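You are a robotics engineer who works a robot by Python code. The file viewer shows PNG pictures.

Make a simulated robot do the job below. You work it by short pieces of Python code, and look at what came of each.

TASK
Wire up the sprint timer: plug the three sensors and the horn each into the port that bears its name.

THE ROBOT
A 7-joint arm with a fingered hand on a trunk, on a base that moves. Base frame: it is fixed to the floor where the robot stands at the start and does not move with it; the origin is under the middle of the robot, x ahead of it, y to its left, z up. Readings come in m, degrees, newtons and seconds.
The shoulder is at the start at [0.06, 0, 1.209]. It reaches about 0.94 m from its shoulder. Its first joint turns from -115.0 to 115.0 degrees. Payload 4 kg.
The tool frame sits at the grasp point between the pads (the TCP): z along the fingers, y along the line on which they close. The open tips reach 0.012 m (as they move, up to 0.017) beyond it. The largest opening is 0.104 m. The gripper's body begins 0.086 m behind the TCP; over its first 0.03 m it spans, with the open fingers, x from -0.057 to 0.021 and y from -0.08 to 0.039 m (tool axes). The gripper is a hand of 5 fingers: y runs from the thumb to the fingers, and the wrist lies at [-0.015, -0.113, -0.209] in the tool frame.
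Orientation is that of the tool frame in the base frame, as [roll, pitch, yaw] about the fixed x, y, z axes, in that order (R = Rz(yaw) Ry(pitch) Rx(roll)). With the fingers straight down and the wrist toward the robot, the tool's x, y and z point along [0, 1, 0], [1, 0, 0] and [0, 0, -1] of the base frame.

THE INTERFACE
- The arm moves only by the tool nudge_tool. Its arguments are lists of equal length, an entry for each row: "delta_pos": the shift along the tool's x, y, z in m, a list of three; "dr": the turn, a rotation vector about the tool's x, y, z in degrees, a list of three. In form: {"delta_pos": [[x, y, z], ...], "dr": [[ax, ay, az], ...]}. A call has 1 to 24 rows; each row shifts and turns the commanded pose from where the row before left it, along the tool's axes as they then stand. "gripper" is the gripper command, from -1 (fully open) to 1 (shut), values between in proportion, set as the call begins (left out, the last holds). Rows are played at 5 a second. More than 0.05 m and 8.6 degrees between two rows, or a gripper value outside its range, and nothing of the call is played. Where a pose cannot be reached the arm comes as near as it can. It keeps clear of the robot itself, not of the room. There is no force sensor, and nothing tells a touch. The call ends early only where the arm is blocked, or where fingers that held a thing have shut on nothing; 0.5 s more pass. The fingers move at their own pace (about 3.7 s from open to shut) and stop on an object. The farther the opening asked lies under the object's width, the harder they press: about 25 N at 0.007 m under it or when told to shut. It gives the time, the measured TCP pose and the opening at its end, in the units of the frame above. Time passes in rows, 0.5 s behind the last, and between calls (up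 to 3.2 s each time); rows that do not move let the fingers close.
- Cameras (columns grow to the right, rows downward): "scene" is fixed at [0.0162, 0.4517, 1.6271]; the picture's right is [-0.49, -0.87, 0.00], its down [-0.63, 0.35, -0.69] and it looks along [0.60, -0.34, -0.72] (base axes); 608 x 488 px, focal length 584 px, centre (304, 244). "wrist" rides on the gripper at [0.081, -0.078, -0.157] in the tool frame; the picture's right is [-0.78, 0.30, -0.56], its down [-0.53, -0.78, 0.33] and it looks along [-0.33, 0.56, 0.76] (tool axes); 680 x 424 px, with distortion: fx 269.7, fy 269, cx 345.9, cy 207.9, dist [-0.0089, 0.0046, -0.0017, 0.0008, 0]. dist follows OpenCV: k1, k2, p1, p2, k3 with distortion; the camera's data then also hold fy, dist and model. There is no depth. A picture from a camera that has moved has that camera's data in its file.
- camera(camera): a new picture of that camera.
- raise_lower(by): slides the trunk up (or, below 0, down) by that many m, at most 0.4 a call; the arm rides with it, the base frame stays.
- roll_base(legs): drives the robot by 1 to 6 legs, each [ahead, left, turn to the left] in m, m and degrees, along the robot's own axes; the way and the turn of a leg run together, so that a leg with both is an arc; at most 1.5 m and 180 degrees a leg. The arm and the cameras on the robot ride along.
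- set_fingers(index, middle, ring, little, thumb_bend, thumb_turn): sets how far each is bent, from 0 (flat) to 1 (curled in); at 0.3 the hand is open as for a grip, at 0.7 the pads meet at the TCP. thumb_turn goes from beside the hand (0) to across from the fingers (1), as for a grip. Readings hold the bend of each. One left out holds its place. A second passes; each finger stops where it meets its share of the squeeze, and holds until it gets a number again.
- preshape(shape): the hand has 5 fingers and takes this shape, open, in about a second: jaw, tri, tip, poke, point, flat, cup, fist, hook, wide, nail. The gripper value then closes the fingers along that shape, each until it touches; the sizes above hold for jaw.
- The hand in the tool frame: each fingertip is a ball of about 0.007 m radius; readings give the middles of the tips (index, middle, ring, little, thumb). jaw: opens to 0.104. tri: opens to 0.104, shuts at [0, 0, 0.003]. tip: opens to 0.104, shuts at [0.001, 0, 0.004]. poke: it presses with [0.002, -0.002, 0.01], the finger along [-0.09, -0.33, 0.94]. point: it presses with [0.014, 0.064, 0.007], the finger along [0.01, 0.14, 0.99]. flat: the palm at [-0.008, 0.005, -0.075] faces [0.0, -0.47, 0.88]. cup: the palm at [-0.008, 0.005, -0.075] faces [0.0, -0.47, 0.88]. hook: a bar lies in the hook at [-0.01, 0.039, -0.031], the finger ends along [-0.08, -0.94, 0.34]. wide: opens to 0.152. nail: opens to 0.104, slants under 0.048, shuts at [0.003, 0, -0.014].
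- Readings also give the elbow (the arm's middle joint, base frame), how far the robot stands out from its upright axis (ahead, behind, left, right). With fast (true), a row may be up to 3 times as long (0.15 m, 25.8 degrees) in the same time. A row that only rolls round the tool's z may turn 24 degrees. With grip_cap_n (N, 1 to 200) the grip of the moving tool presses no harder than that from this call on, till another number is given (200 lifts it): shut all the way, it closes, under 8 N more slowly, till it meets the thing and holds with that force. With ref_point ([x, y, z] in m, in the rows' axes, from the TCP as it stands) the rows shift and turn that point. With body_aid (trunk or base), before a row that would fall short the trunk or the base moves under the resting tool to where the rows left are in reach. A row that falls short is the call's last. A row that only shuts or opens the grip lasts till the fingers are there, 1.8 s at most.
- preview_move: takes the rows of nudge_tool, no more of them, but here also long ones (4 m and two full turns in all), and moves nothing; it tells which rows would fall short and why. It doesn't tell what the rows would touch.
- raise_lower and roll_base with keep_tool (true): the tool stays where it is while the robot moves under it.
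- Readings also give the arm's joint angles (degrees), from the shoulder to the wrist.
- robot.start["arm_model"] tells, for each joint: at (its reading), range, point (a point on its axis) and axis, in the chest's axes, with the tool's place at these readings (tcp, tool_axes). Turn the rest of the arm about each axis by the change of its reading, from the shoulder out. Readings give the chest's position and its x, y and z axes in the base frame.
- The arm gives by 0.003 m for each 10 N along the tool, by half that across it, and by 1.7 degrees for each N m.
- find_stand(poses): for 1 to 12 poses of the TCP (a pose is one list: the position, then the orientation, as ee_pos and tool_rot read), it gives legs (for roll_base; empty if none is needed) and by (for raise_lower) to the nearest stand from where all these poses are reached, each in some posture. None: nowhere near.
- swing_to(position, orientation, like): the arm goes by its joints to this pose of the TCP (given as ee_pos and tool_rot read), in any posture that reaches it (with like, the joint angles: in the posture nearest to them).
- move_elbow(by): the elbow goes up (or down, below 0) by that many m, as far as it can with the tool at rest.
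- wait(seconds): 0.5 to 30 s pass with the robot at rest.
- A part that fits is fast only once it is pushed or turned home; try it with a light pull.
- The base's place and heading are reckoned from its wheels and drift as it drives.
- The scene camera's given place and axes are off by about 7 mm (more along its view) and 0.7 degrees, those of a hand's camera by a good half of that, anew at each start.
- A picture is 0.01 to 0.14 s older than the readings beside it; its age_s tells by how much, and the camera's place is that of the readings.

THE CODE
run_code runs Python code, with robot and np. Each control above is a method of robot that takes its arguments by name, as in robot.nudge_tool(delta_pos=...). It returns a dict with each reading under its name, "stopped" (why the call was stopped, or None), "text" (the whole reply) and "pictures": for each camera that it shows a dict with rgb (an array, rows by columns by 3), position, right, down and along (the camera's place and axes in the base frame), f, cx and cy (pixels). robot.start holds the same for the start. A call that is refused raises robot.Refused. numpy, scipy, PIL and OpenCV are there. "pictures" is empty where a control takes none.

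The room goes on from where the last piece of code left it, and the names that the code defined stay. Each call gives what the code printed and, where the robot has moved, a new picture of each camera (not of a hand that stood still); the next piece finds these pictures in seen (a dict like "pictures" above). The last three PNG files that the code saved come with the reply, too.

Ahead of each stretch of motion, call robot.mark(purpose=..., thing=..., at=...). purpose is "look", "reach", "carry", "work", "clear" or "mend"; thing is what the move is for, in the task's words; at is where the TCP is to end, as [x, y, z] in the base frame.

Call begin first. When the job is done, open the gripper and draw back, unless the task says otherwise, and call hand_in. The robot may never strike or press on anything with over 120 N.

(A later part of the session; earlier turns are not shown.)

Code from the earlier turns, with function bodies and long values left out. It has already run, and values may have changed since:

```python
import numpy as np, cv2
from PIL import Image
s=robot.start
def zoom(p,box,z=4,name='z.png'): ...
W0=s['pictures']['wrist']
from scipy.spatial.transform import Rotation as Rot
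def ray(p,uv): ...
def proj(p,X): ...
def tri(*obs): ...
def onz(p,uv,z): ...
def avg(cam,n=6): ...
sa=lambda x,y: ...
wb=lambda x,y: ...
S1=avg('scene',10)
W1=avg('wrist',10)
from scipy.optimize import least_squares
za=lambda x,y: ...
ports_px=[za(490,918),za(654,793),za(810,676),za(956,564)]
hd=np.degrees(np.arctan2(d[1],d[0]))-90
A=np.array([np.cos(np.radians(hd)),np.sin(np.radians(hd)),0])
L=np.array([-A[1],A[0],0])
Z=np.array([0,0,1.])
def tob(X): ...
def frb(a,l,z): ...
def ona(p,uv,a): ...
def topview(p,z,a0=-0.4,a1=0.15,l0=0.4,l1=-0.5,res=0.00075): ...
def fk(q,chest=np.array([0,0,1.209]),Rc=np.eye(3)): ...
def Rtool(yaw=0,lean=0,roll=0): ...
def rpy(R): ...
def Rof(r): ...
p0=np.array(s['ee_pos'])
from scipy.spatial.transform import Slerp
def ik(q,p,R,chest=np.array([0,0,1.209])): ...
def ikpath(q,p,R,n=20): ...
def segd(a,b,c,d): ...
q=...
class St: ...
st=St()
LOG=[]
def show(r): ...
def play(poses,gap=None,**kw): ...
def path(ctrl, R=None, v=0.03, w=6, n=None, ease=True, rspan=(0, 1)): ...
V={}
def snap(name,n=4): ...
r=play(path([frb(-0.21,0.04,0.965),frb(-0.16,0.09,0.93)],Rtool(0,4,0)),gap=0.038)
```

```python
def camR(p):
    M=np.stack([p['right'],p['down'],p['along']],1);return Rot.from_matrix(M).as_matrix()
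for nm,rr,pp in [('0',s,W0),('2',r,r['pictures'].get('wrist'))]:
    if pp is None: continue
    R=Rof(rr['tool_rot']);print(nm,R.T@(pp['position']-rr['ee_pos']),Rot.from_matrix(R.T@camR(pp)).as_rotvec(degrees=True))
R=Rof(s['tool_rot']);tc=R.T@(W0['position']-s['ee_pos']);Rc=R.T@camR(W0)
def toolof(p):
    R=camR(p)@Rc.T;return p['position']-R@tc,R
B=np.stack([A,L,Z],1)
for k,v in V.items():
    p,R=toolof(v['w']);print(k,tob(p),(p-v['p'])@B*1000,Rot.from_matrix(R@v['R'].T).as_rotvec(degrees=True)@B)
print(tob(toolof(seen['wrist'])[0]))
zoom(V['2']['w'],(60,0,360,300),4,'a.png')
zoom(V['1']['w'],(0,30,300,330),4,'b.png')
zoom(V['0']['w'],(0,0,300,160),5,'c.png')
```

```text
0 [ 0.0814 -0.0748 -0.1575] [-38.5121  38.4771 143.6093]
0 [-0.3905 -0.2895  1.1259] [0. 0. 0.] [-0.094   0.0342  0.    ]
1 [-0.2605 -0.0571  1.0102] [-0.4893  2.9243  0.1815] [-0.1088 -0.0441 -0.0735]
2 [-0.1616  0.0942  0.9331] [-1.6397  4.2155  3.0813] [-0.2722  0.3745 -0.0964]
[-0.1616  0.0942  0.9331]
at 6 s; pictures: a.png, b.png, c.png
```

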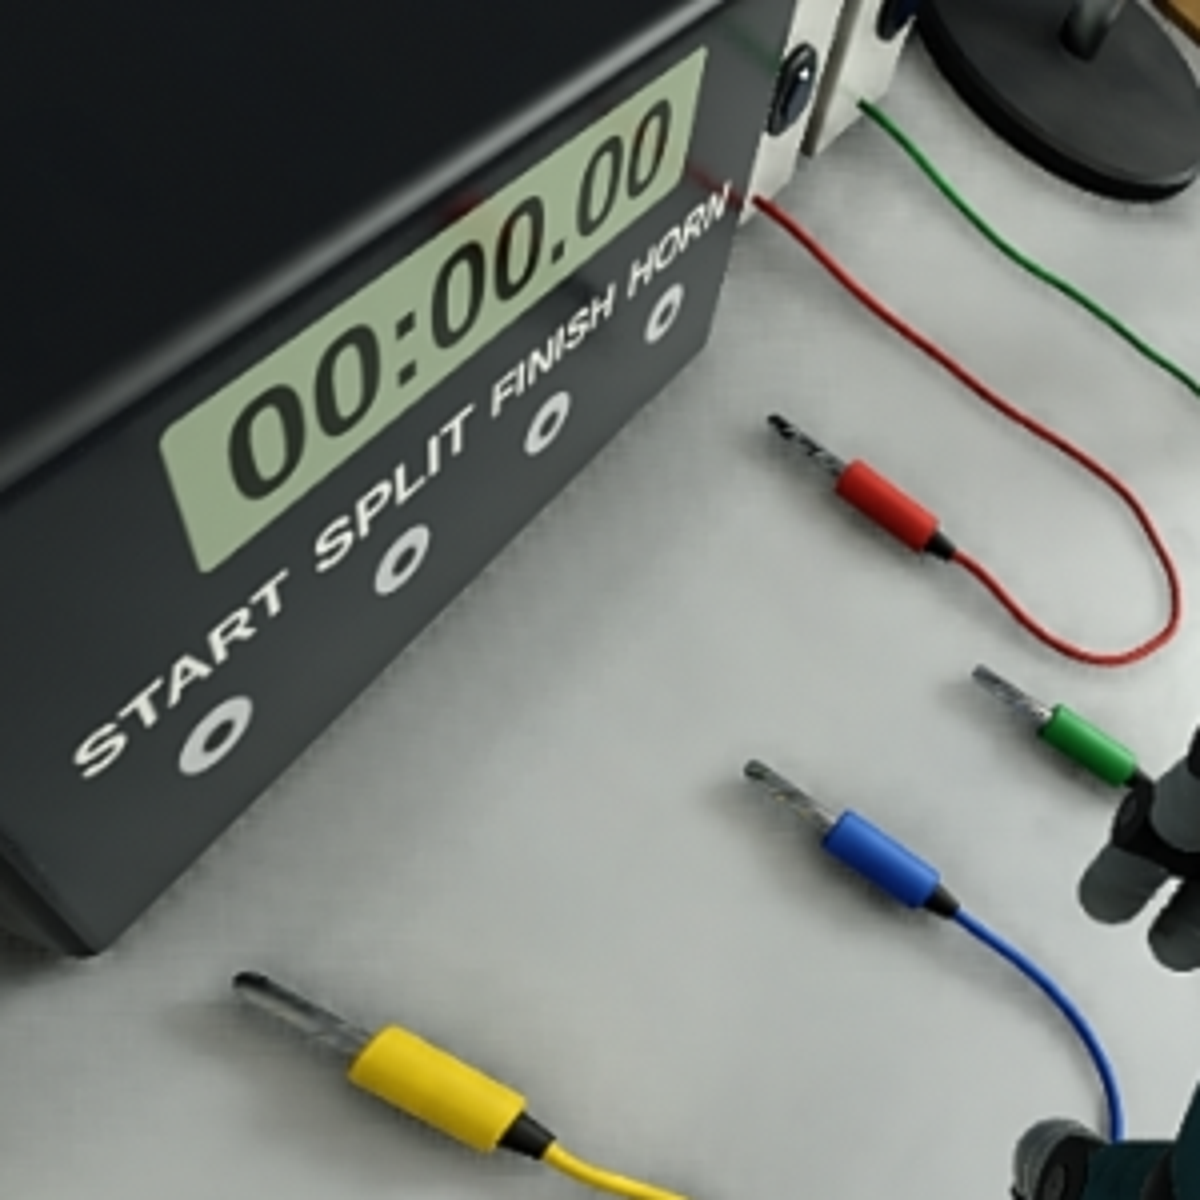

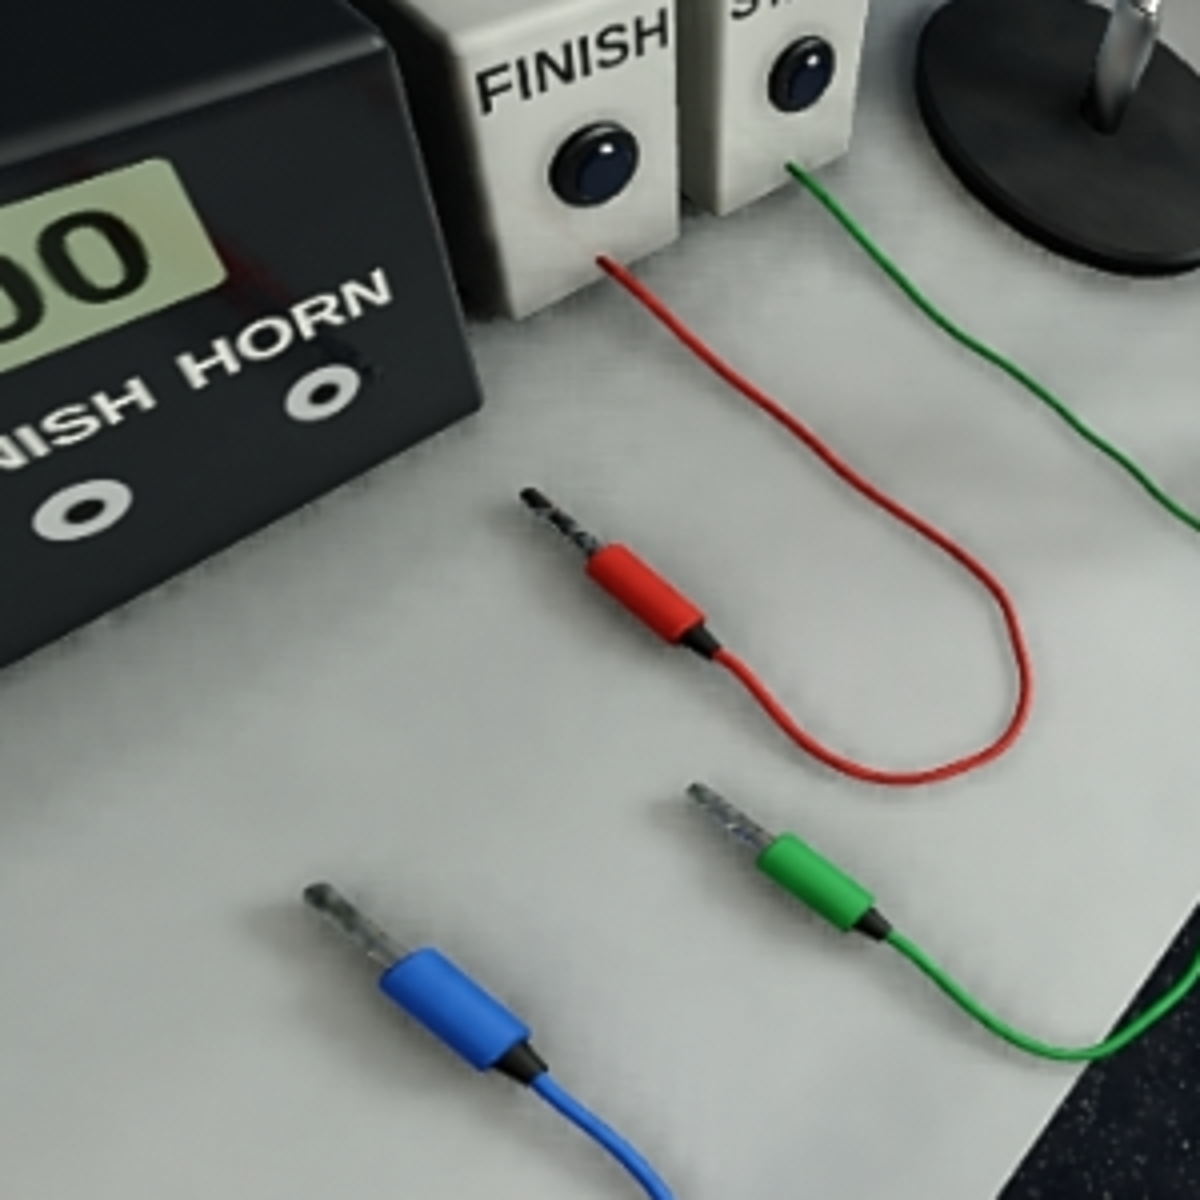

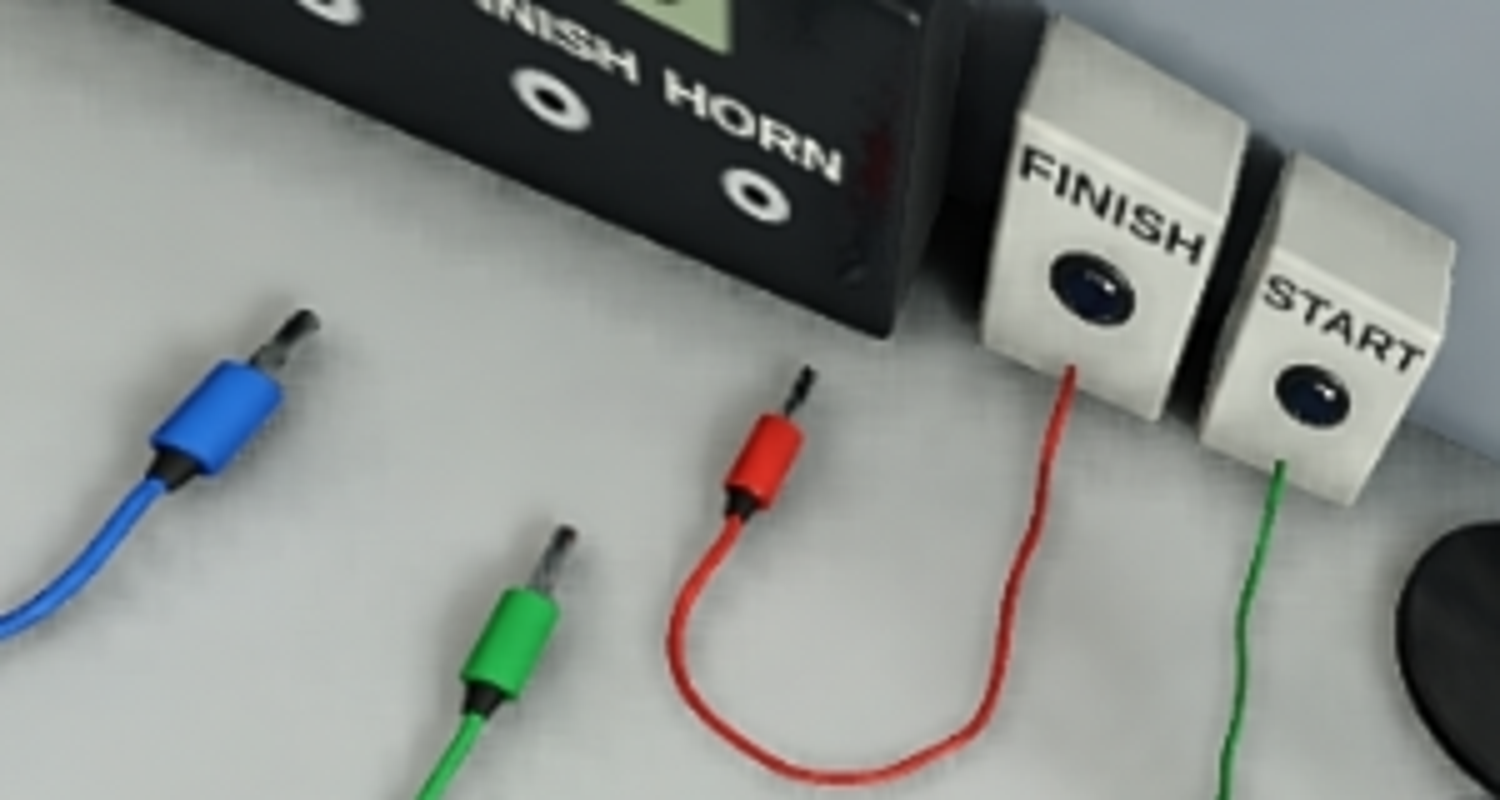

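```python
def cmdpos():
    out=[];rng=np.random.default_rng(0);tips=np.array(st.r['fingertips'])
    for i in range(6):
        d=rng.uniform(-.001,.001,3)
        rr=robot.preview_move(delta_pos=[list(d)],dr=[[0,0,0]])
        F=np.array(rr['fingertips at the last pose, as now bent (base frame)'])
        out.append((F-(tips+d)@st.R.T)[[0,1,4]].mean(0))
    return np.mean(out,0)
print((cmdpos()-st.p)@B*1000)
for k,v in V.items():
    rr=v['r'];t,Rt,_=fk(rr['joint angles'],np.array(rr['chest position']),np.array(rr['chest axes']).T)
    print(k,(t-v['p'])@B*1000,Rot.from_matrix(Rt@v['R'].T).as_rotvec(degrees=True)@B,rr['robot x, y, heading'],rr['chest axes'])
    R=Rof(rr['tool_rot']);print('   ',R.T@(v['w']['position']-rr['ee_pos']),Rot.from_matrix(R.T@camR(v['w'])).as_rotvec(degrees=True))
print(r['text']);print(r['pictures'].keys())
```

```text
[0.5908 0.3355 0.7378]
0 [-0.4817  0.5261  0.9716] [-0.0125 -0.0327 -0.0284] [-0.0019, 0.002, -0.0] [[1.0, 0.0, -0.0008], [0.0, 1.0, -0.0002], [0.0008, 0.0002, 1.0]]
    [ 0.0814 -0.0748 -0.1575] [-38.5121  38.4771 143.6093]
1 [-1.2156 -0.5429  0.2282] [-0.0758 -0.0555 -0.0507] [-0.0019, 0.002, -0.0] [[1.0, 0.0, -0.001], [0.0, 1.0, -0.0018], [0.001, 0.0018, 1.0]]
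    [ 0.0808 -0.0783 -0.1577] [-38.6913  38.4563 143.7108]
2 [-3.4468  0.8134  3.3125] [-0.3028  0.1874  0.0599] [-0.0019, 0.002, -0.0] [[1.0, 0.0, -0.0012], [0.0, 1.0, -0.0024], [0.0012, 0.0024, 1.0]]
    [ 0.0814 -0.0774 -0.1573] [-38.7142  38.2437 143.6072]
clock: 6.4
ee_pos: [0.53, 0.2568, 0.9333]
tool_rot: [179.6, -3.8, 20.0]
finger_gap: 0.0366
shape: tri
bend: [0.55, 0.56, 0.95, 0.96, 0.57, 1.0]
fingertips: [[0.0086, 0.0258, 0.0043], [-0.0089, 0.0262, 0.0042], [-0.0248, -0.0071, -0.0551], [-0.0364, -0.0077, -0.0617], [0.0, -0.0268, 0.0038]]
joint angles: [-77.5, 81.0, -67.1, 79.5, 36.0, 60.1, 91.3]
elbow: [0.1362, 0.339, 1.2627]
joints allow a turn about the tool's z of: [100.0, -300.0]
trunk travel left (down, up): [-0.789, 0.201]
robot x, y, heading: [-0.0019, 0.002, -0.0]
stands out: [0.564, 0.276, 0.418, 0.276]
chest position: [-0.0, 0.0028, 1.2089]
chest axes: [[1.0, 0.0, -0.0012], [0.0, 1.0, -0.0024], [0.0012, 0.0024, 1.0]]
dict_keys([])
at 6 s; pictures: scene, wrist
```

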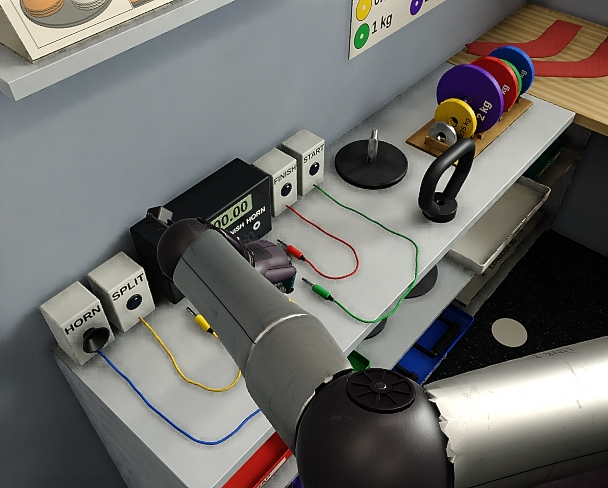

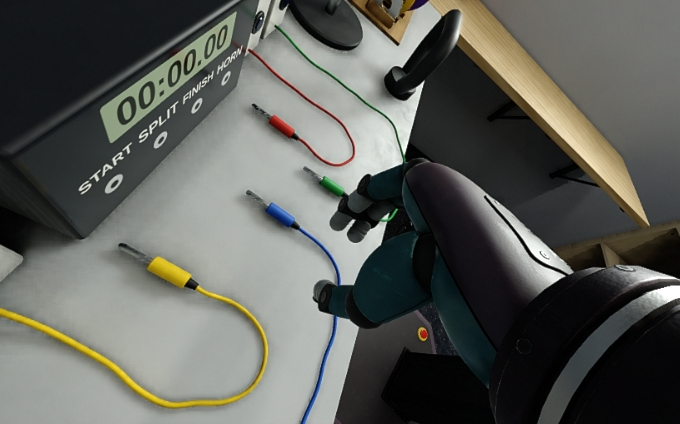

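```python
from scipy import ndimage as ndi
from scipy.spatial import ConvexHull
def samp(im,uv):return ndi.map_coordinates(im,[uv[...,1],uv[...,0]],order=1,mode='nearest')
def ringfit(p,X0,nrm=None):
    # rectify around the port on the timer's face, centroid of the bright ring
    g=p['rgb'].astype(float).mean(2);t=np.arange(-.0125,.01251,.00025);dl,dz=np.meshgrid(t,t);X=X0.copy()
    for it in range(6):
        uv=proj(p,(X+dl[...,None]*L+dz[...,None]*Z).reshape(-1,3)).reshape(*dl.shape,2)
        I=samp(g,uv);rr=np.hypot(dl,dz);bg=np.median(I[(rr>.011)&(rr<.0125)]);hi=np.percentile(I[rr<.01],90)
        w=np.clip((I-bg)/(hi-bg)-.25,0,.5)*(rr<.012)
        X=X+L*(w*dl).sum()/w.sum()+Z*(w*dz).sum()/w.sum()
    return proj(p,X)
def chroma(rgb,c):
    R,G,Bl=[rgb[...,i].astype(float) for i in range(3)]
    return dict(yellow=(R+G)/2-Bl,red=R-(G+Bl)/2,green=G-R,blue=Bl-R)[c]
def axis(yaw,pitch):
    h=np.radians(hd+yaw);t=np.radians(pitch);return np.array([np.cos(h)*np.cos(t),np.sin(h)*np.cos(t),np.sin(t)])
TH=np.linspace(0,2*np.pi,48,endpoint=False)
def circ(c,ax,r):
    u=np.cross(Z,ax);u/=np.linalg.norm(u);v=np.cross(ax,u);return c+r*(np.cos(TH)[:,None]*u+np.sin(TH)[:,None]*v)
def cylpts(c,ax,r,ln):return np.vstack([circ(c+ax*ln/2,ax,r),circ(c-ax*ln/2,ax,r)])
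def body_edges(p,col,c,ax,r,ln,rng=4):
    # edge points (with normals) of the coloured body near the model's outline
    uv=proj(p,cylpts(c,ax,r,ln));H=uv[ConvexHull(uv).vertices];H=np.vstack([H,H[:1]])
    sL=np.r_[0,np.cumsum(np.linalg.norm(np.diff(H,axis=0),axis=1))];ss=np.linspace(0,sL[-1],60,endpoint=False)
    rgb=p['rgb'].astype(float);C=chroma(p['rgb'],col);out=[]
    c2=proj(p,c);a2=proj(p,c+ax*.01)-c2;a2/=np.linalg.norm(a2);n2=np.array([-a2[1],a2[0]]);hw=np.abs((uv-c2)@n2).max()
    for k in ss:
        i=min(np.searchsorted(sL,k,side='right')-1,len(H)-2);t=H[i+1]-H[i];t/=np.linalg.norm(t);x=H[i]+t*(k-sL[i]);n=np.array([t[1],-t[0]])
        if n@(x-c2)<0:n=-n
        if abs((x-c2)@n2)<0.55*hw:continue
        d=np.arange(-rng,rng+.01,.1);pr=samp(C,x+d[:,None]*n)
        if pr.max()<25 or pr[-1]>0.3*pr.max():continue
        gr=-np.gradient(ndi.gaussian_filter1d(pr,4));j=gr.argmax();w=np.clip(gr-.5*gr[j],0,None)*(np.abs(d-d[j])<1.5)
        out.append(np.r_[x+n*(w@d)/w.sum(),n])
    return np.array(out)
def edge_res(p,E,pts):
    uv=proj(p,pts);return (E[:,:2]*E[:,2:]).sum(1)-(E[:,2:]@uv.T).max(1)
def blob(p,col,uv,rad=22):
    C=chroma(p['rgb'],col);yy,xx=np.mgrid[:C.shape[0],:C.shape[1]];m=np.hypot(xx-uv[0],yy-uv[1])<rad
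    lab,n=ndi.label((C>0.45*C[m].max())&m);k=lab[int(round(uv[1])),int(round(uv[0]))]
    return np.array(ndi.center_of_mass(lab==k))[::-1]
obsP={('s',i):ports_px[i] for i in range(4)}
obsP.update({('0',2):(109.5,19.3),('0',3):(150.7,38.7),('1',2):(20,157),('1',3):(80.2,127.7),('2',0):(113.3,183.3),('2',1):(160,139.5),('2',2):(196.5,105.3),('2',3):(225.5,77.8)})
pic=lambda k:S1 if k=='s' else V[k]['w']
obsP={k:ringfit(pic(k[0]),ona(pic(k[0]),u,0)) for k,u in obsP.items()}
obsC={('s','yellow'):(203.5,322.5),('s','blue'):(273,304.5),('s','red'):(294,251.5),('s','green'):(320.5,291),
('0','blue'):(43,83),('0','red'):(152.5,91.5),('0','green'):(101.5,128),('1','blue'):(113.5,281.5),('1','red'):(161,177.5),('1','green'):(203.5,250),
('2','yellow'):(168.5,271.5),('2','blue'):(280,214.5),('2','red'):(281.5,126),('2','green'):(332,186)}
obsC={k:blob(pic(k[0]),k[1],u,26) for k,u in obsC.items()}
tcN=np.array([.081,-.078,-.1574]);RcN=Rot.from_rotvec([-38.64,38.39,143.64],degrees=True).as_matrix()
def mkcam(p,pos,R):
    q=dict(p);q['position']=pos;q['right'],q['down'],q['along']=R.T;return q
rv=lambda v:Rot.from_rotvec(v,degrees=True).as_matrix()
cols=['yellow','red','blue','green']
par=dict(s=np.zeros(6),w=np.zeros(6),port=np.array([0,0,866.,0,54.6]),pz=np.array([832.]),dim=np.array([8.,36.]),yellow=np.array([-67,118,-3.]),red=np.array([-73,-105,-4.]),blue=np.array([-130,13,-6.]),green=np.array([-172,-63,-2.]))
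views=['0','1','2']
for k in views:par['v'+k]=np.zeros(6)
def toolpose(k,P):
    rr=V[k]['r'];d=P.get('v'+k,np.zeros(6));return np.array(rr['ee_pos'])+d[:3]/1000,rv(d[3:])@Rof(rr['tool_rot'])
def cam(k,P=None):
    P=P or par
    if k=='s':return mkcam(S1,S1['position']+P['s'][:3]/1000,rv(P['s'][3:])@camR(S1))
    t,R=toolpose(k,P);return mkcam(V[k]['w'],t+R@(tcN+P['w'][:3]/1000),R@rv(P['w'][3:])@RcN)
def portX(i,P=None):
    a,l,z,h,sp=(P or par)['port'];ax=axis(h,0);return frb(a/1000,l/1000,z/1000)+np.cross(Z,ax)*(1.5-i)*sp/1000
def plugX(c,P=None):
    P=P or par;a,l,y=P[c];return frb(a/1000,l/1000,P['pz'][0]/1000),axis(y,0)
obsE={};extra=[]
def resid(P,verbose=False):
    C={k:cam(k,P) for k in ['s']+views};out=[P['s']/np.array([7,7,7,.6,.6,.6]),P['w']/np.array([3,3,3,.35,.35,.35])]
    for k in views:out.append(P['v'+k]/np.array([.5,.5,.5,.1,.1,.1]))
    for (k,i),u in obsP.items():
        e=proj(C[k],portX(i,P))-u;out.append(e/.15)
        if verbose:print(k,i,e.round(2))
    for (k,c),u in obsC.items():
        if (k,c) not in obsE:out.append((proj(C[k],plugX(c,P)[0])-u)/.5)
    for (k,c),E in obsE.items():
        e=edge_res(C[k],E,cylpts(*plugX(c,P),P['dim'][0]/1000,P['dim'][1]/1000))-P.get('eb',[0,0])[int(k=='s')];out.append(np.arcsinh(e/.5)*.5/.7)
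        if verbose:print(k,c,len(e),e.mean().round(2),e.std().round(2))
    for f in extra:out.append(f(P,C))
    out.append((P['dim']-[8,36])/5);out.append(np.array([P[c][2]+4 for c in cols])/10)
    if 'eb' in P:out.append(P['eb']/.4)
    return np.concatenate(out)
def solve(verbose=True):
    keys=list(par);sz=np.cumsum([0]+[len(par[k]) for k in keys]);un=lambda x:{k:x[sz[i]:sz[i+1]] for i,k in enumerate(keys)}
    o=least_squares(lambda x:resid(un(x)),np.concatenate([par[k] for k in keys]),diff_step=None,x_scale='jac',max_nfev=30)
    par.update(un(o.x));sd=un(np.sqrt(np.diag(np.linalg.inv(o.jac.T@o.jac))))
    if verbose:
        print('cost',o.cost,len(o.fun))
        for k in keys:print(k,par[k].round(2),'+-',sd[k].round(2))
solve()
par['eb']=np.zeros(2)
for it in range(2):
    for (k,c) in obsC:obsE[(k,c)]=body_edges(cam(k),c,*plugX(c),*(par['dim']/1000),rng=3)
    solve(it==1)
resid(par,True);
```

```text
cost 6.890277807230053 88
s [ 0.61 -0.15 -9.75  0.5   0.33  0.52] +- [4.82 5.06 4.84 0.26 0.29 0.23]
w [-1.1  -0.03 -1.87  0.31  0.05  0.03] +- [1.96 1.94 2.84 0.16 0.18 0.21]
port [  8.06   8.62 843.32   0.08  54.96] +- [1.4  1.42 3.3  0.24 0.23]
pz [806.31] +- [3.32]
dim [ 8. 36.] +- [5. 5.]
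yellow [-60.03 127.55  -4.  ] +- [ 1.74  1.71 10.  ]
red [-66.5  -95.93  -4.  ] +- [ 1.28  1.28 10.  ]
blue [-122.49   21.58   -4.  ] +- [ 1.49  1.5  10.  ]
green [-166.16  -56.28   -4.  ] +- [ 1.39  1.42 10.  ]
v0 [ 0.07 -0.    0.06  0.01 -0.02 -0.04] +- [0.49 0.49 0.49 0.09 0.09 0.09]
v1 [-0.28  0.1   0.35  0.04 -0.02 -0.  ] +- [0.44 0.45 0.46 0.09 0.09 0.08]
v2 [ 0.21 -0.09 -0.36 -0.    0.04  0.04] +- [0.46 0.47 0.47 0.09 0.09 0.09]
cost 79.41085901411142 754
s [ -0.59  -2.75 -11.11   0.66   0.22   0.57] +- [4.38 4.35 4.05 0.21 0.22 0.21]
w [-0.21  0.07 -2.06  0.36 -0.05  0.05] +- [1.78 1.74 2.8  0.12 0.12 0.21]
port [  8.45   8.7  842.84   0.06  54.94] +- [1.35 1.3  3.18 0.23 0.22]
pz [805.] +- [3.22]
dim [ 6.05 31.68] +- [0.27 0.5 ]
yellow [-59.84 127.76  -8.32] +- [1.66 1.6  0.68]
red [-66.41 -95.72  -6.55] +- [1.19 1.05 0.74]
blue [-122.38   22.01   -7.92] +- [1.41 1.33 0.64]
green [-166.    -55.96   -6.28] +- [1.3  1.2  0.72]
v0 [ 0.07  0.01  0.19  0.04 -0.04 -0.05] +- [0.49 0.49 0.47 0.09 0.09 0.08]
v1 [-0.29  0.18  0.33  0.04 -0.01 -0.02] +- [0.43 0.44 0.43 0.09 0.09 0.07]
v2 [ 0.23 -0.18 -0.46  0.02  0.08  0.07] +- [0.46 0.46 0.45 0.09 0.09 0.08]
eb [ 0.09 -0.17] +- [0.22 0.14]
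s 0 [ 0.05 -0.02]
s 1 [-0.04  0.  ]
s 2 [-0.03 -0.02]
s 3 [-0.04 -0.06]
0 2 [0.02 0.04]
0 3 [ 0.02 -0.06]
1 2 [-0.05  0.02]
1 3 [ 0.06 -0.03]
2 0 [ 0.02 -0.02]
2 1 [-0.02  0.01]
2 2 [-0.03  0.09]
2 3 [0.05 0.02]
s yellow 50 -0.06 0.52
s blue 50 -0.03 0.3
s red 50 -0.08 0.44
s green 50 -0.12 0.48
0 blue 46 -0.14 0.3
0 red 48 -0.25 0.5
0 green 48 -0.21 0.55
1 blue 50 0.12 0.24
1 red 50 -0.02 0.29
1 green 50 0.13 0.53
2 yellow 50 0.05 0.41
2 blue 50 0.1 0.23
2 red 50 0.03 0.24
2 green 50 -0.01 0.37
at 6 s; pictures: none, as the robot has not moved
```

```python
def body_edges(p,col,c,ax,r,ln,rng=4,inner=0.6):
    uv=proj(p,cylpts(c,ax,r,ln));H=uv[ConvexHull(uv).vertices];H=np.vstack([H,H[:1]])
    sL=np.r_[0,np.cumsum(np.linalg.norm(np.diff(H,axis=0),axis=1))];ss=np.linspace(0,sL[-1],70,endpoint=False)
    C=chroma(p['rgb'],col);G=p['rgb'][...,dict(yellow=2,red=1,blue=0,green=0)[col]].astype(float);out=[]
    c2=proj(p,c);a2=proj(p,c+ax*.01)-c2;a2/=np.linalg.norm(a2);n2=np.array([-a2[1],a2[0]]);hw=np.abs((uv-c2)@n2).max()
    for k in ss:
        i=min(np.searchsorted(sL,k,side='right')-1,len(H)-2);t=H[i+1]-H[i];t/=np.linalg.norm(t);x=H[i]+t*(k-sL[i]);n=np.array([t[1],-t[0]])
        if n@(x-c2)<0:n=-n
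        if abs((x-c2)@n2)<inner*hw:continue
        d=np.arange(-rng,rng+.01,.1);pr=samp(C,x+d[:,None]*n);g=samp(G,x+d[:,None]*n)
        if pr.max()<20 or pr[-1]>0.4*pr.max() or g[-1]-g.min()<50:continue
        gr=np.gradient(ndi.gaussian_filter1d(g,4));j=gr.argmax();w=np.clip(gr-.5*gr[j],0,None)*(np.abs(d-d[j])<1.5)
        out.append(np.r_[x+n*(w@d)/w.sum(),n])
    return np.array(out)
par['dim']=np.array([7.5,36.])
for it in range(3):
    for (k,c) in obsC:obsE[(k,c)]=body_edges(cam(k),c,*plugX(c),*(par['dim']/1000),rng=3)
    solve(it==2)
resid(par,True);
PIN=[0.003,0.030]
def overlay(p,ctr,half,z,plugs=(),pts=(),balls=(),rings=()):
    x0,y0=int(ctr[0]-half),int(ctr[1]-half)
    im=np.array(Image.fromarray(p['rgb']).crop((x0,y0,x0+2*half,y0+2*half)).resize((2*half*z,)*2,Image.BICUBIC))
    T=lambda uv:((np.atleast_2d(uv)-[x0,y0]+.5)*z-.5)
    def poly(uv,c):
        h=T(uv[ConvexHull(uv).vertices]);cv2.polylines(im,[(h*16).astype(np.int32)],True,c,1,cv2.LINE_AA,4)
    r,ln=par['dim']/1000
    for c,ax in plugs:
        poly(proj(p,cylpts(c,ax,r,ln)),(255,0,255));poly(proj(p,cylpts(c+ax*(ln/2+PIN[1]/2),ax,*PIN)),(255,0,255))
    for X in rings:
        poly(proj(p,circ(X,A,.009)),(0,255,255));poly(proj(p,circ(X,A,.0035)),(0,255,255))
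    for X in balls:
        d=X-p['position'];poly(proj(p,circ(X,d/np.linalg.norm(d),.007)),(255,120,0))
    for u in pts:cv2.circle(im,tuple(T(u)[0].round().astype(int)),2,(0,255,0),-1)
    return im
def tipsW(k):
    t,R=toolpose(k,par);return t+np.array(V[k]['r']['fingertips'])[[0,1,4]]@R.T
def sheet(ims,name='a.png',nc=2):
    ims=list(ims);ims+=[np.zeros_like(ims[0])]*(-len(ims)%nc)
    Image.fromarray(np.vstack([np.hstack(ims[i:i+nc]) for i in range(0,len(ims),nc)])).save(name)
ims=[]
for k,c,h,z in [('2','yellow',50,6),('1','blue',50,6),('s','yellow',25,12)]:
    X,ax=plugX(c);ims.append(overlay(cam(k),proj(cam(k),X+.01*ax),h,z,[(X,ax)],obsE[(k,c)][:,:2]))
ims.append(overlay(cam('2'),(340,260),60,5,balls=tipsW('2')))
sheet(ims)
```

```text
cost 183.45323542266246 845
s [  2.62   1.5  -11.06   0.33   0.45   0.5 ] +- [4.29 4.26 4.01 0.2  0.21 0.21]
w [-0.58  0.74 -2.15  0.4  -0.24 -0.02] +- [1.77 1.72 2.79 0.12 0.13 0.2 ]
port [  7.74   7.84 841.45   0.12  55.11] +- [1.33 1.29 3.18 0.22 0.22]
pz [803.17] +- [3.22]
dim [ 5.98 33.9 ] +- [0.27 0.48]
yellow [-61.79 127.89  -5.92] +- [1.67 1.6  0.64]
red [-67.96 -96.63  -3.91] +- [1.16 1.04 0.61]
blue [-123.55   21.01   -7.03] +- [1.39 1.33 0.58]
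green [-167.09  -56.89   -2.3 ] +- [1.27 1.2  0.59]
v0 [ 0.03  0.03  0.14  0.04 -0.02 -0.02] +- [0.49 0.49 0.48 0.09 0.09 0.08]
v1 [-0.17  0.01  0.28  0.04 -0.04 -0.06] +- [0.43 0.44 0.43 0.09 0.09 0.07]
v2 [ 0.13 -0.05 -0.35  0.01  0.11  0.08] +- [0.46 0.46 0.45 0.09 0.09 0.08]
eb [-0.01 -0.11] +- [0.22 0.15]
s 0 [-0.02  0.04]
s 1 [-0.05  0.04]
s 2 [0.   0.01]
s 3 [ 0.02 -0.03]
0 2 [-0.07 -0.03]
0 3 [0.06 0.02]
1 2 [-0.07  0.01]
1 3 [ 0.08 -0.08]
2 0 [ 0.06 -0.07]
2 1 [-0.02 -0.01]
2 2 [-0.05  0.09]
2 3 [0.02 0.03]
s yellow 57 -0.3 0.62
s blue 58 0.02 0.38
s red 58 0.03 0.33
s green 58 0.12 0.38
0 blue 54 0.01 0.69
0 red 54 -0.08 0.42
0 green 54 0.04 0.55
1 blue 55 -0.14 0.84
1 red 58 -0.07 0.46
1 green 57 0.02 0.66
2 yellow 55 0.18 1.07
2 blue 50 0.03 0.68
2 red 58 0.15 0.39
2 green 57 -0.54 0.97
at 6 s; pictures: a.png
```

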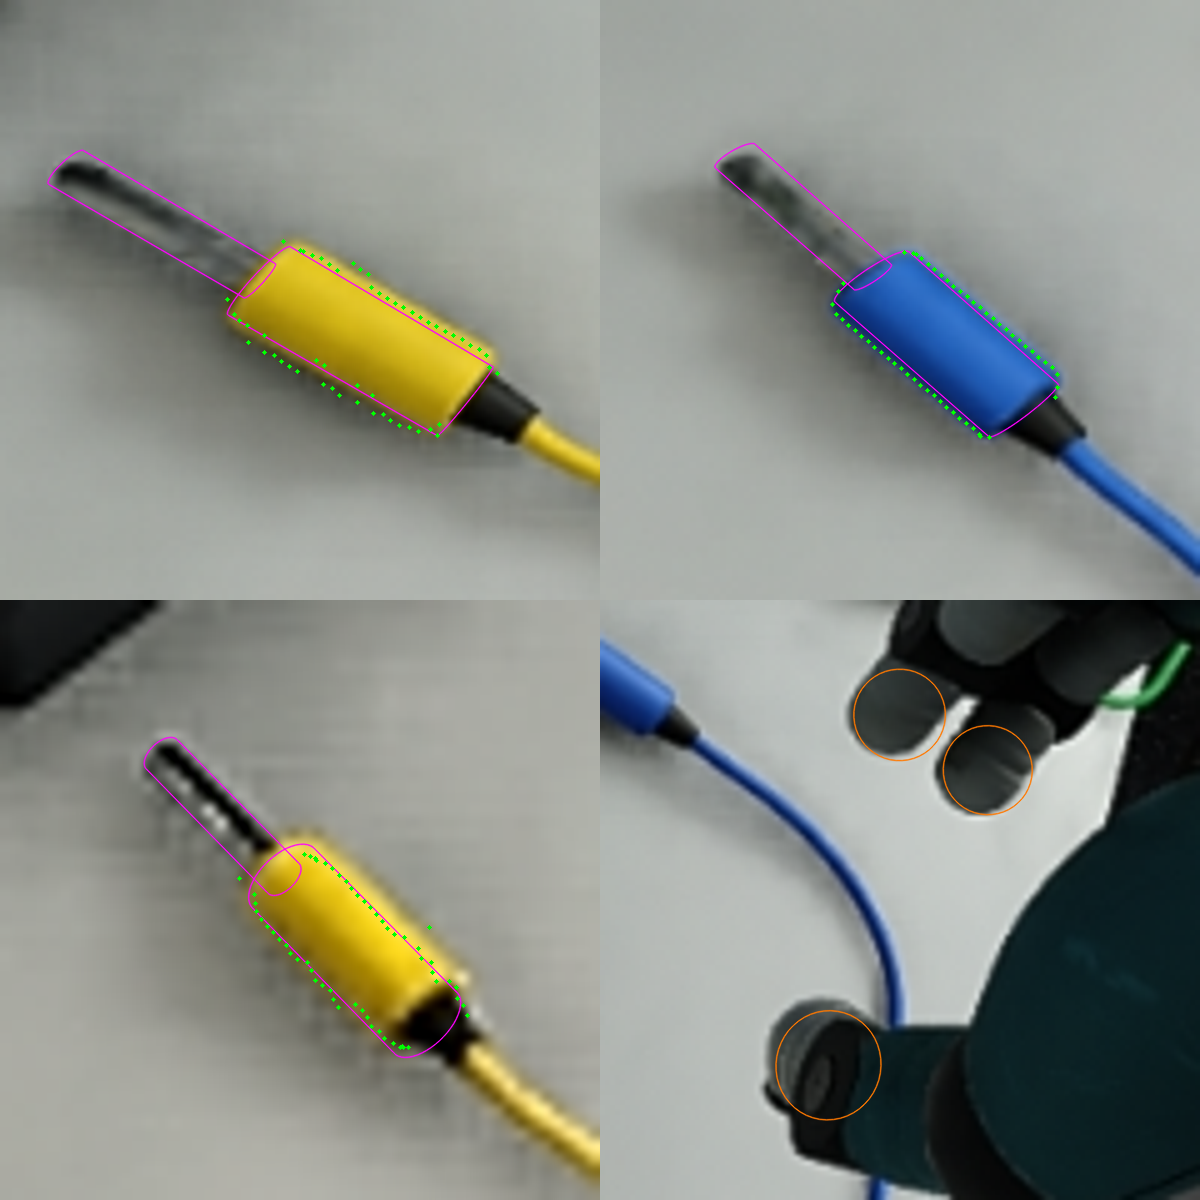

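```python
def sidepts(p,c,ax,r,ss):
    v=p['position']-c;v=v-ax*(v@ax);D=np.linalg.norm(v);v/=D;u=np.cross(ax,v);k=r/D
    return [c+np.outer(ss,ax)+r*(k*v+sg*np.sqrt(1-k*k)*u) for sg in(1,-1)],v
def peak(g,d,sm=6):
    gr=np.gradient(ndi.gaussian_filter1d(g,sm,mode='nearest'));j=gr.argmax();w=np.clip(gr-.3*gr[j],0,None)*(np.abs(d-d[j])<2.2);return (w@d)/max(w.sum(),1e-9)
def feats(p,col,c,ax,rng=3.5,span=(-.4,.4)):
    r,ln=par['dim'][:2]/1000;C=chroma(p['rgb'],col);G=p['rgb'][...,dict(yellow=2,red=1,blue=0,green=0)[col]].astype(float)
    sp,v=sidepts(p,c,ax,r,np.linspace(*span,14)*ln);c2=proj(p,c);d=np.arange(-rng,rng+.01,.1);F={'side':[]}
    for X in sp:
        uv=proj(p,X);t=uv[-1]-uv[0];t/=np.linalg.norm(t);n=np.array([t[1],-t[0]]);n*=np.sign(n@(uv[0]-c2));o=[]
        for x in uv:
            pr=samp(C,x+d[:,None]*n);g=samp(G,x+d[:,None]*n)
            if pr.max()<15 or pr[-1]>0.4*pr.max() or g[-1]-g.min()<45:continue
            o.append(x+n*peak(g,d))
        F['side'].append(np.array(o).reshape(-1,2))
    for nm,sg in(('front',1),('rear',-1)):
        x=endpt(p,c,ax,r,ln,sg);pr=samp(C,x+d[:,None]*t*sg)
        if pr[0]>20 and pr[-1]<.5*pr[0]:F[nm]=x+t*sg*peak(-pr,d)
    return F
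def endpt(p,c,ax,r,ln,sg):
    _,v=sidepts(p,c,ax,r,[0]);e=c+ax*sg*ln/2;vis=sg*ax@(p['position']-e)>0
    return proj(p,e+v*((.003 if sg>0 else .005) if vis else r-.0005))
def feat_res(p,F,c,ax,r,ln,eb=0):
    sp,v=sidepts(p,c,ax,r,np.array([-.4,.4])*ln);c2=proj(p,c);out=[]
    for X,o in zip(sp,F['side']):
        uv=proj(p,X);t=uv[-1]-uv[0];t/=np.linalg.norm(t);n=np.array([t[1],-t[0]]);n*=np.sign(n@(uv[0]-c2))
        out.append(np.arcsinh(((o-uv[0])@n-eb)/.5)*.5/.8)
    for nm,sg in(('front',1),('rear',-1)):
        if nm in F:out.append([(F[nm]-endpt(p,c,ax,r,ln,sg))@t*sg/.5])
    return np.concatenate(out)
def fpts(F):return np.vstack(F['side']+[F[k][None] for k in('front','rear') if k in F])
obsT={'2':[(280+896/5-.5,200+112/5-.5),(280+(979-600)/5-.5,200+171/5-.5)]}
obsT['2'][0]=(280+(893-600)/5-.5,200+111/5-.5)
def resid(P,verbose=False):
    C={k:cam(k,P) for k in ['s']+views};out=[P['s']/np.array([7,7,7,.6,.6,.6]),P['w']/np.array([3,3,3,.35,.35,.35])]
    for k in views:out.append(P['v'+k]/np.array([.5,.5,.5,.1,.1,.1]))
    for (k,i),u in obsP.items():
        e=proj(C[k],portX(i,P))-u;out.append(e/.15)
        if verbose:print(k,i,e.round(2))
    for (k,c),F in obsE.items():
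        e=feat_res(C[k],F,*plugX(c,P),*(P['dim']/1000),P['eb'][int(k=='s')]);out.append(e)
        if verbose:print(k,c,len(e),e[:-2].mean().round(2),e[:-2].std().round(2),e[-2:].round(1))
    for k,us in obsT.items():
        t,R=toolpose(k,P);e=proj(C[k],t+np.array(V[k]['r']['fingertips'])[:2]@R.T)-us;out.append(e.ravel()/.7)
        if verbose:print('tips',k,e.ravel())
    for f in extra:out.append(f(P,C))
    out.append(P['eb']/.4)
    return np.concatenate(out)
par['dim']=np.array([7,33.])
for it in range(3):
    for (k,c) in obsC:obsE[(k,c)]=feats(cam(k),c,*plugX(c),rng=3)
    solve(it==2)
resid(par,True);
ims=[]
for k,c,h,z in [('2','yellow',50,6),('1','blue',50,6),('s','yellow',25,12)]:
    X,ax=plugX(c);ims.append(overlay(cam(k),proj(cam(k),X+.01*ax),h,z,[(X,ax)],fpts(obsE[(k,c)])))
ims.append(overlay(cam('2'),(135,160),50,6,rings=[portX(0),portX(1)]))
sheet(ims)
print('timer foot',tob(tri((cam('s'),za(390,1115)),(cam('2'),(60+97/4-.5,955/4-.5)))[0]),tob(tri((cam('s'),za(1062,592)),(cam('2'),(60+705/4-.5,348/4-.5)),(cam('1'),(484/4-.5,30+407/4-.5)))[0]))
```

```text
cost 29.54884807969016 480
s [  2.15   1.47 -10.42   0.26   0.45   0.57] +- [3.51 4.25 3.84 0.21 0.22 0.2 ]
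w [-1.73  0.28 -3.27  0.35 -0.17 -0.12] +- [1.1  1.17 1.67 0.13 0.13 0.18]
port [  6.98   8.27 843.13   0.23  55.08] +- [0.96 0.94 1.88 0.2  0.16]
pz [804.57] +- [1.8]
dim [ 7.02 33.86] +- [0.24 0.28]
yellow [-62.54 127.88  -4.1 ] +- [1.14 1.06 1.04]
red [-68.74 -96.29  -3.31] +- [0.83 0.89 0.83]
blue [-124.68   21.3    -5.55] +- [0.89 0.99 0.6 ]
green [-168.03  -56.82   -0.96] +- [0.77 0.99 0.77]
v0 [-0.01  0.02  0.11  0.03 -0.02  0.01] +- [0.49 0.48 0.48 0.09 0.09 0.08]
v1 [-0.15  0.1   0.35  0.05 -0.05 -0.06] +- [0.42 0.41 0.43 0.09 0.09 0.07]
v2 [ 0.15 -0.13 -0.41 -0.    0.1   0.06] +- [0.46 0.46 0.45 0.09 0.09 0.08]
eb [-0.05 -0.22] +- [0.22 0.15]
s 0 [0.   0.02]
s 1 [-0.03  0.03]
s 2 [0.02 0.  ]
s 3 [ 0.03 -0.03]
0 2 [-0.05 -0.02]
0 3 [0.04 0.  ]
1 2 [-0.06  0.  ]
1 3 [ 0.07 -0.07]
2 0 [ 0.04 -0.05]
2 1 [-0.01 -0.01]
2 2 [-0.05  0.08]
2 3 [0.01 0.03]
s yellow 30 -0.22 0.23 [ 0.  -0.4]
s blue 30 0.04 0.12 [-0.1  0.2]
s red 30 -0.01 0.26 [-0.3 -0. ]
s green 30 0.08 0.1 [-0.4  0.2]
0 blue 30 0.01 0.14 [-0.1 -0.1]
0 red 30 -0.07 0.1 [-0.2 -0.2]
0 green 30 -0.04 0.11 [-0.1 -0.1]
1 blue 30 -0.16 0.07 [ 0.2 -0. ]
1 red 30 -0.07 0.09 [ 0.2 -0.1]
1 green 30 0.02 0.13 [ 0.5 -0.3]
2 yellow 30 0.36 0.67 [-0.1  0.1]
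2 blue 30 0.22 0.09 [-0.   0.2]
2 red 30 -0.06 0.15 [0.4 0.5]
2 green 30 -0.34 0.69 [-0.5 -0.1]
tips 2 [-0.1326  0.493   0.2691 -0.4729]
timer foot [0.0078 0.1305 0.8014] [ 0.0087 -0.114   0.8005]
at 6 s; pictures: a.png
```

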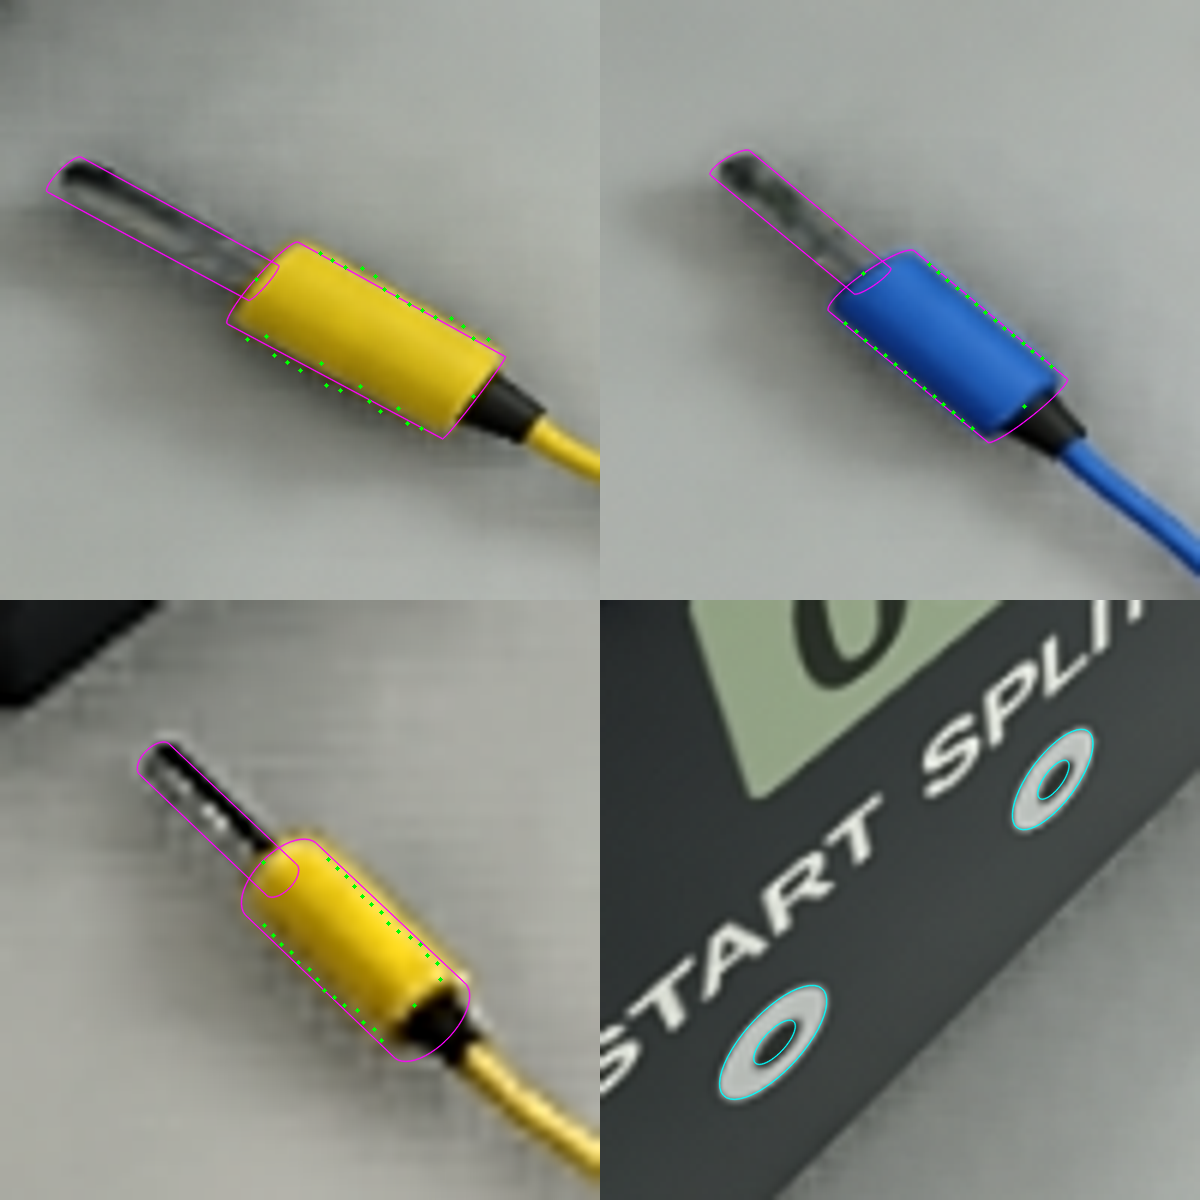

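```python
print('timer top',tob(ona(cam('s'),za(293,743),.008)))
def graspPose(c,lean=5):
    X,ax=plugX(c);R=Rtool(par[c][2],lean,0)
    return X-ax*0.003+Z*0.0008-R@np.array([0,0,0.004]),R
g,Rg=graspPose('yellow');print(tob(g))
robot.mark(purpose='reach',thing='plug of the SPLIT sensor',at=list(g))
r=play(path([g+Z*0.07-A*0.01,g+Z*0.022],Rg,v=0.02),gap=0.032)
snap('3');
```

```text
timer top [0.008  0.1301 0.9381]
[-0.0659  0.1281  0.8094]
t 8.5 stop None bench [-0.0642  0.1288  0.8304] err mm [ 1.7  0.7 -1. ] rot err [0.11 0.19 0.2 ] gap 0.0317
 q [-58.3, 97.7, -65.3, 36.4, 35.3, 74.0, 111.4] elbow [-0.4192  0.2226  1.1626] chest [0.0016, 0.0021, 1.2086] bend [0.58, 0.58, 0.95, 0.96, 0.58, 1.0]
 tips [[0.0095, 0.0233, 0.0039], [-0.009, 0.0228, 0.0045], [-0.0248, -0.0071, -0.0551], [-0.0364, -0.0078, -0.0626], [0.0, -0.0231, 0.0023]]
at 8 s; pictures: scene, wrist
```

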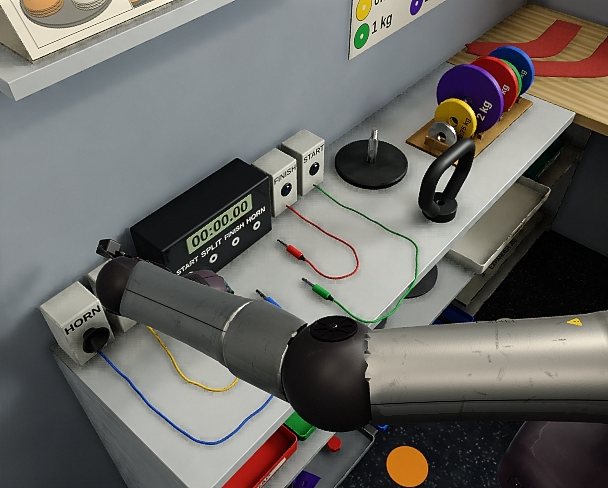

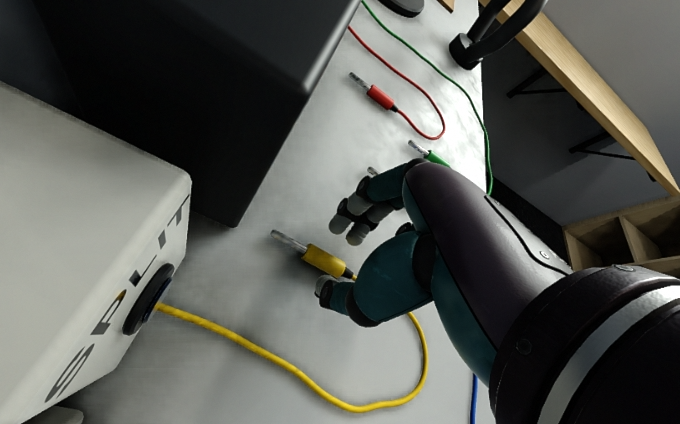

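```python
def addview(k):
    if k not in views:views.append(k);par['v'+k]=np.zeros(6)
addview('3')
ims=[]
X,ax=plugX('yellow');ims.append(overlay(cam('3'),(320,250),75,5,[(X,ax)],balls=tipsW('3')))
obsE.pop(('2','green'))
for it in range(2):
    for c in('yellow','red'):obsE[('3',c)]=feats(cam('3'),c,*plugX(c))
    solve(it==1)
resid(par,True)
X,ax=plugX('yellow');ims.append(overlay(cam('3'),(320,250),75,5,[(X,ax)],fpts(obsE[('3','yellow')]),balls=tipsW('3')))
sheet(ims)
```

```text
cost 38.289982894368066 506
s [  3.33   1.04 -10.49   0.25   0.48   0.58] +- [3.41 4.18 3.73 0.21 0.22 0.18]
w [-1.63 -0.26 -3.36  0.23 -0.16 -0.12] +- [1.06 1.08 1.62 0.11 0.12 0.15]
port [  6.64   8.28 844.09   0.24  54.99] +- [0.8  0.88 1.75 0.18 0.13]
pz [805.49] +- [1.67]
dim [ 7.1  33.72] +- [0.24 0.25]
yellow [-62.68 127.56  -4.09] +- [0.92 0.96 0.88]
red [-68.91 -96.21  -3.28] +- [0.73 0.88 0.79]
blue [-124.77   21.2    -5.54] +- [0.77 0.97 0.6 ]
green [-167.99  -56.91   -0.9 ] +- [0.71 0.99 0.81]
v0 [-0.02  0.03  0.02  0.01  0.01  0.03] +- [0.49 0.48 0.48 0.09 0.09 0.08]
v1 [-0.2   0.08  0.39  0.06 -0.03 -0.05] +- [0.42 0.41 0.43 0.09 0.09 0.07]
v2 [ 0.06 -0.48 -0.56  0.03  0.09  0.02] +- [0.36 0.36 0.41 0.09 0.09 0.08]
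eb [-0.14 -0.27] +- [0.22 0.15]
v3 [ 0.15  0.36  0.21 -0.08 -0.03  0.01] +- [0.42 0.43 0.45 0.09 0.1  0.09]
s 0 [-0.01  0.02]
s 1 [-0.04  0.03]
s 2 [0.02 0.  ]
s 3 [ 0.03 -0.03]
0 2 [-0.06  0.  ]
0 3 [0.01 0.03]
1 2 [-0.08 -0.01]
1 3 [ 0.1  -0.04]
2 0 [ 0.05 -0.03]
2 1 [ 0.   -0.03]
2 2 [-0.05  0.05]
2 3 [-0.02  0.02]
s yellow 30 -0.23 0.24 [-0.  -0.4]
s blue 30 0.03 0.12 [-0.   0.2]
s red 30 -0.01 0.26 [-0.2 -0.1]
s green 30 0.08 0.1 [-0.4  0.2]
0 blue 30 -0.0 0.14 [-0.2  0.1]
0 red 30 -0.04 0.09 [-0.2 -0.1]
0 green 30 -0.03 0.1 [-0.3  0.2]
1 blue 30 -0.19 0.08 [0.2 0. ]
1 red 30 -0.06 0.09 [ 0.3 -0.1]
1 green 30 0.03 0.1 [ 0.5 -0.2]
2 yellow 30 0.31 0.68 [ 0.2 -0. ]
2 blue 30 0.23 0.14 [0.2 0.1]
2 red 30 -0.04 0.16 [0.4 0.6]
3 yellow 20 0.55 0.47 [-0.6 -0.3]
3 red 30 -0.67 0.56 [-0.2 -0.1]
tips 2 [-0.1105  0.4943  0.2611 -0.4905]
at 8 s; pictures: a.png
```

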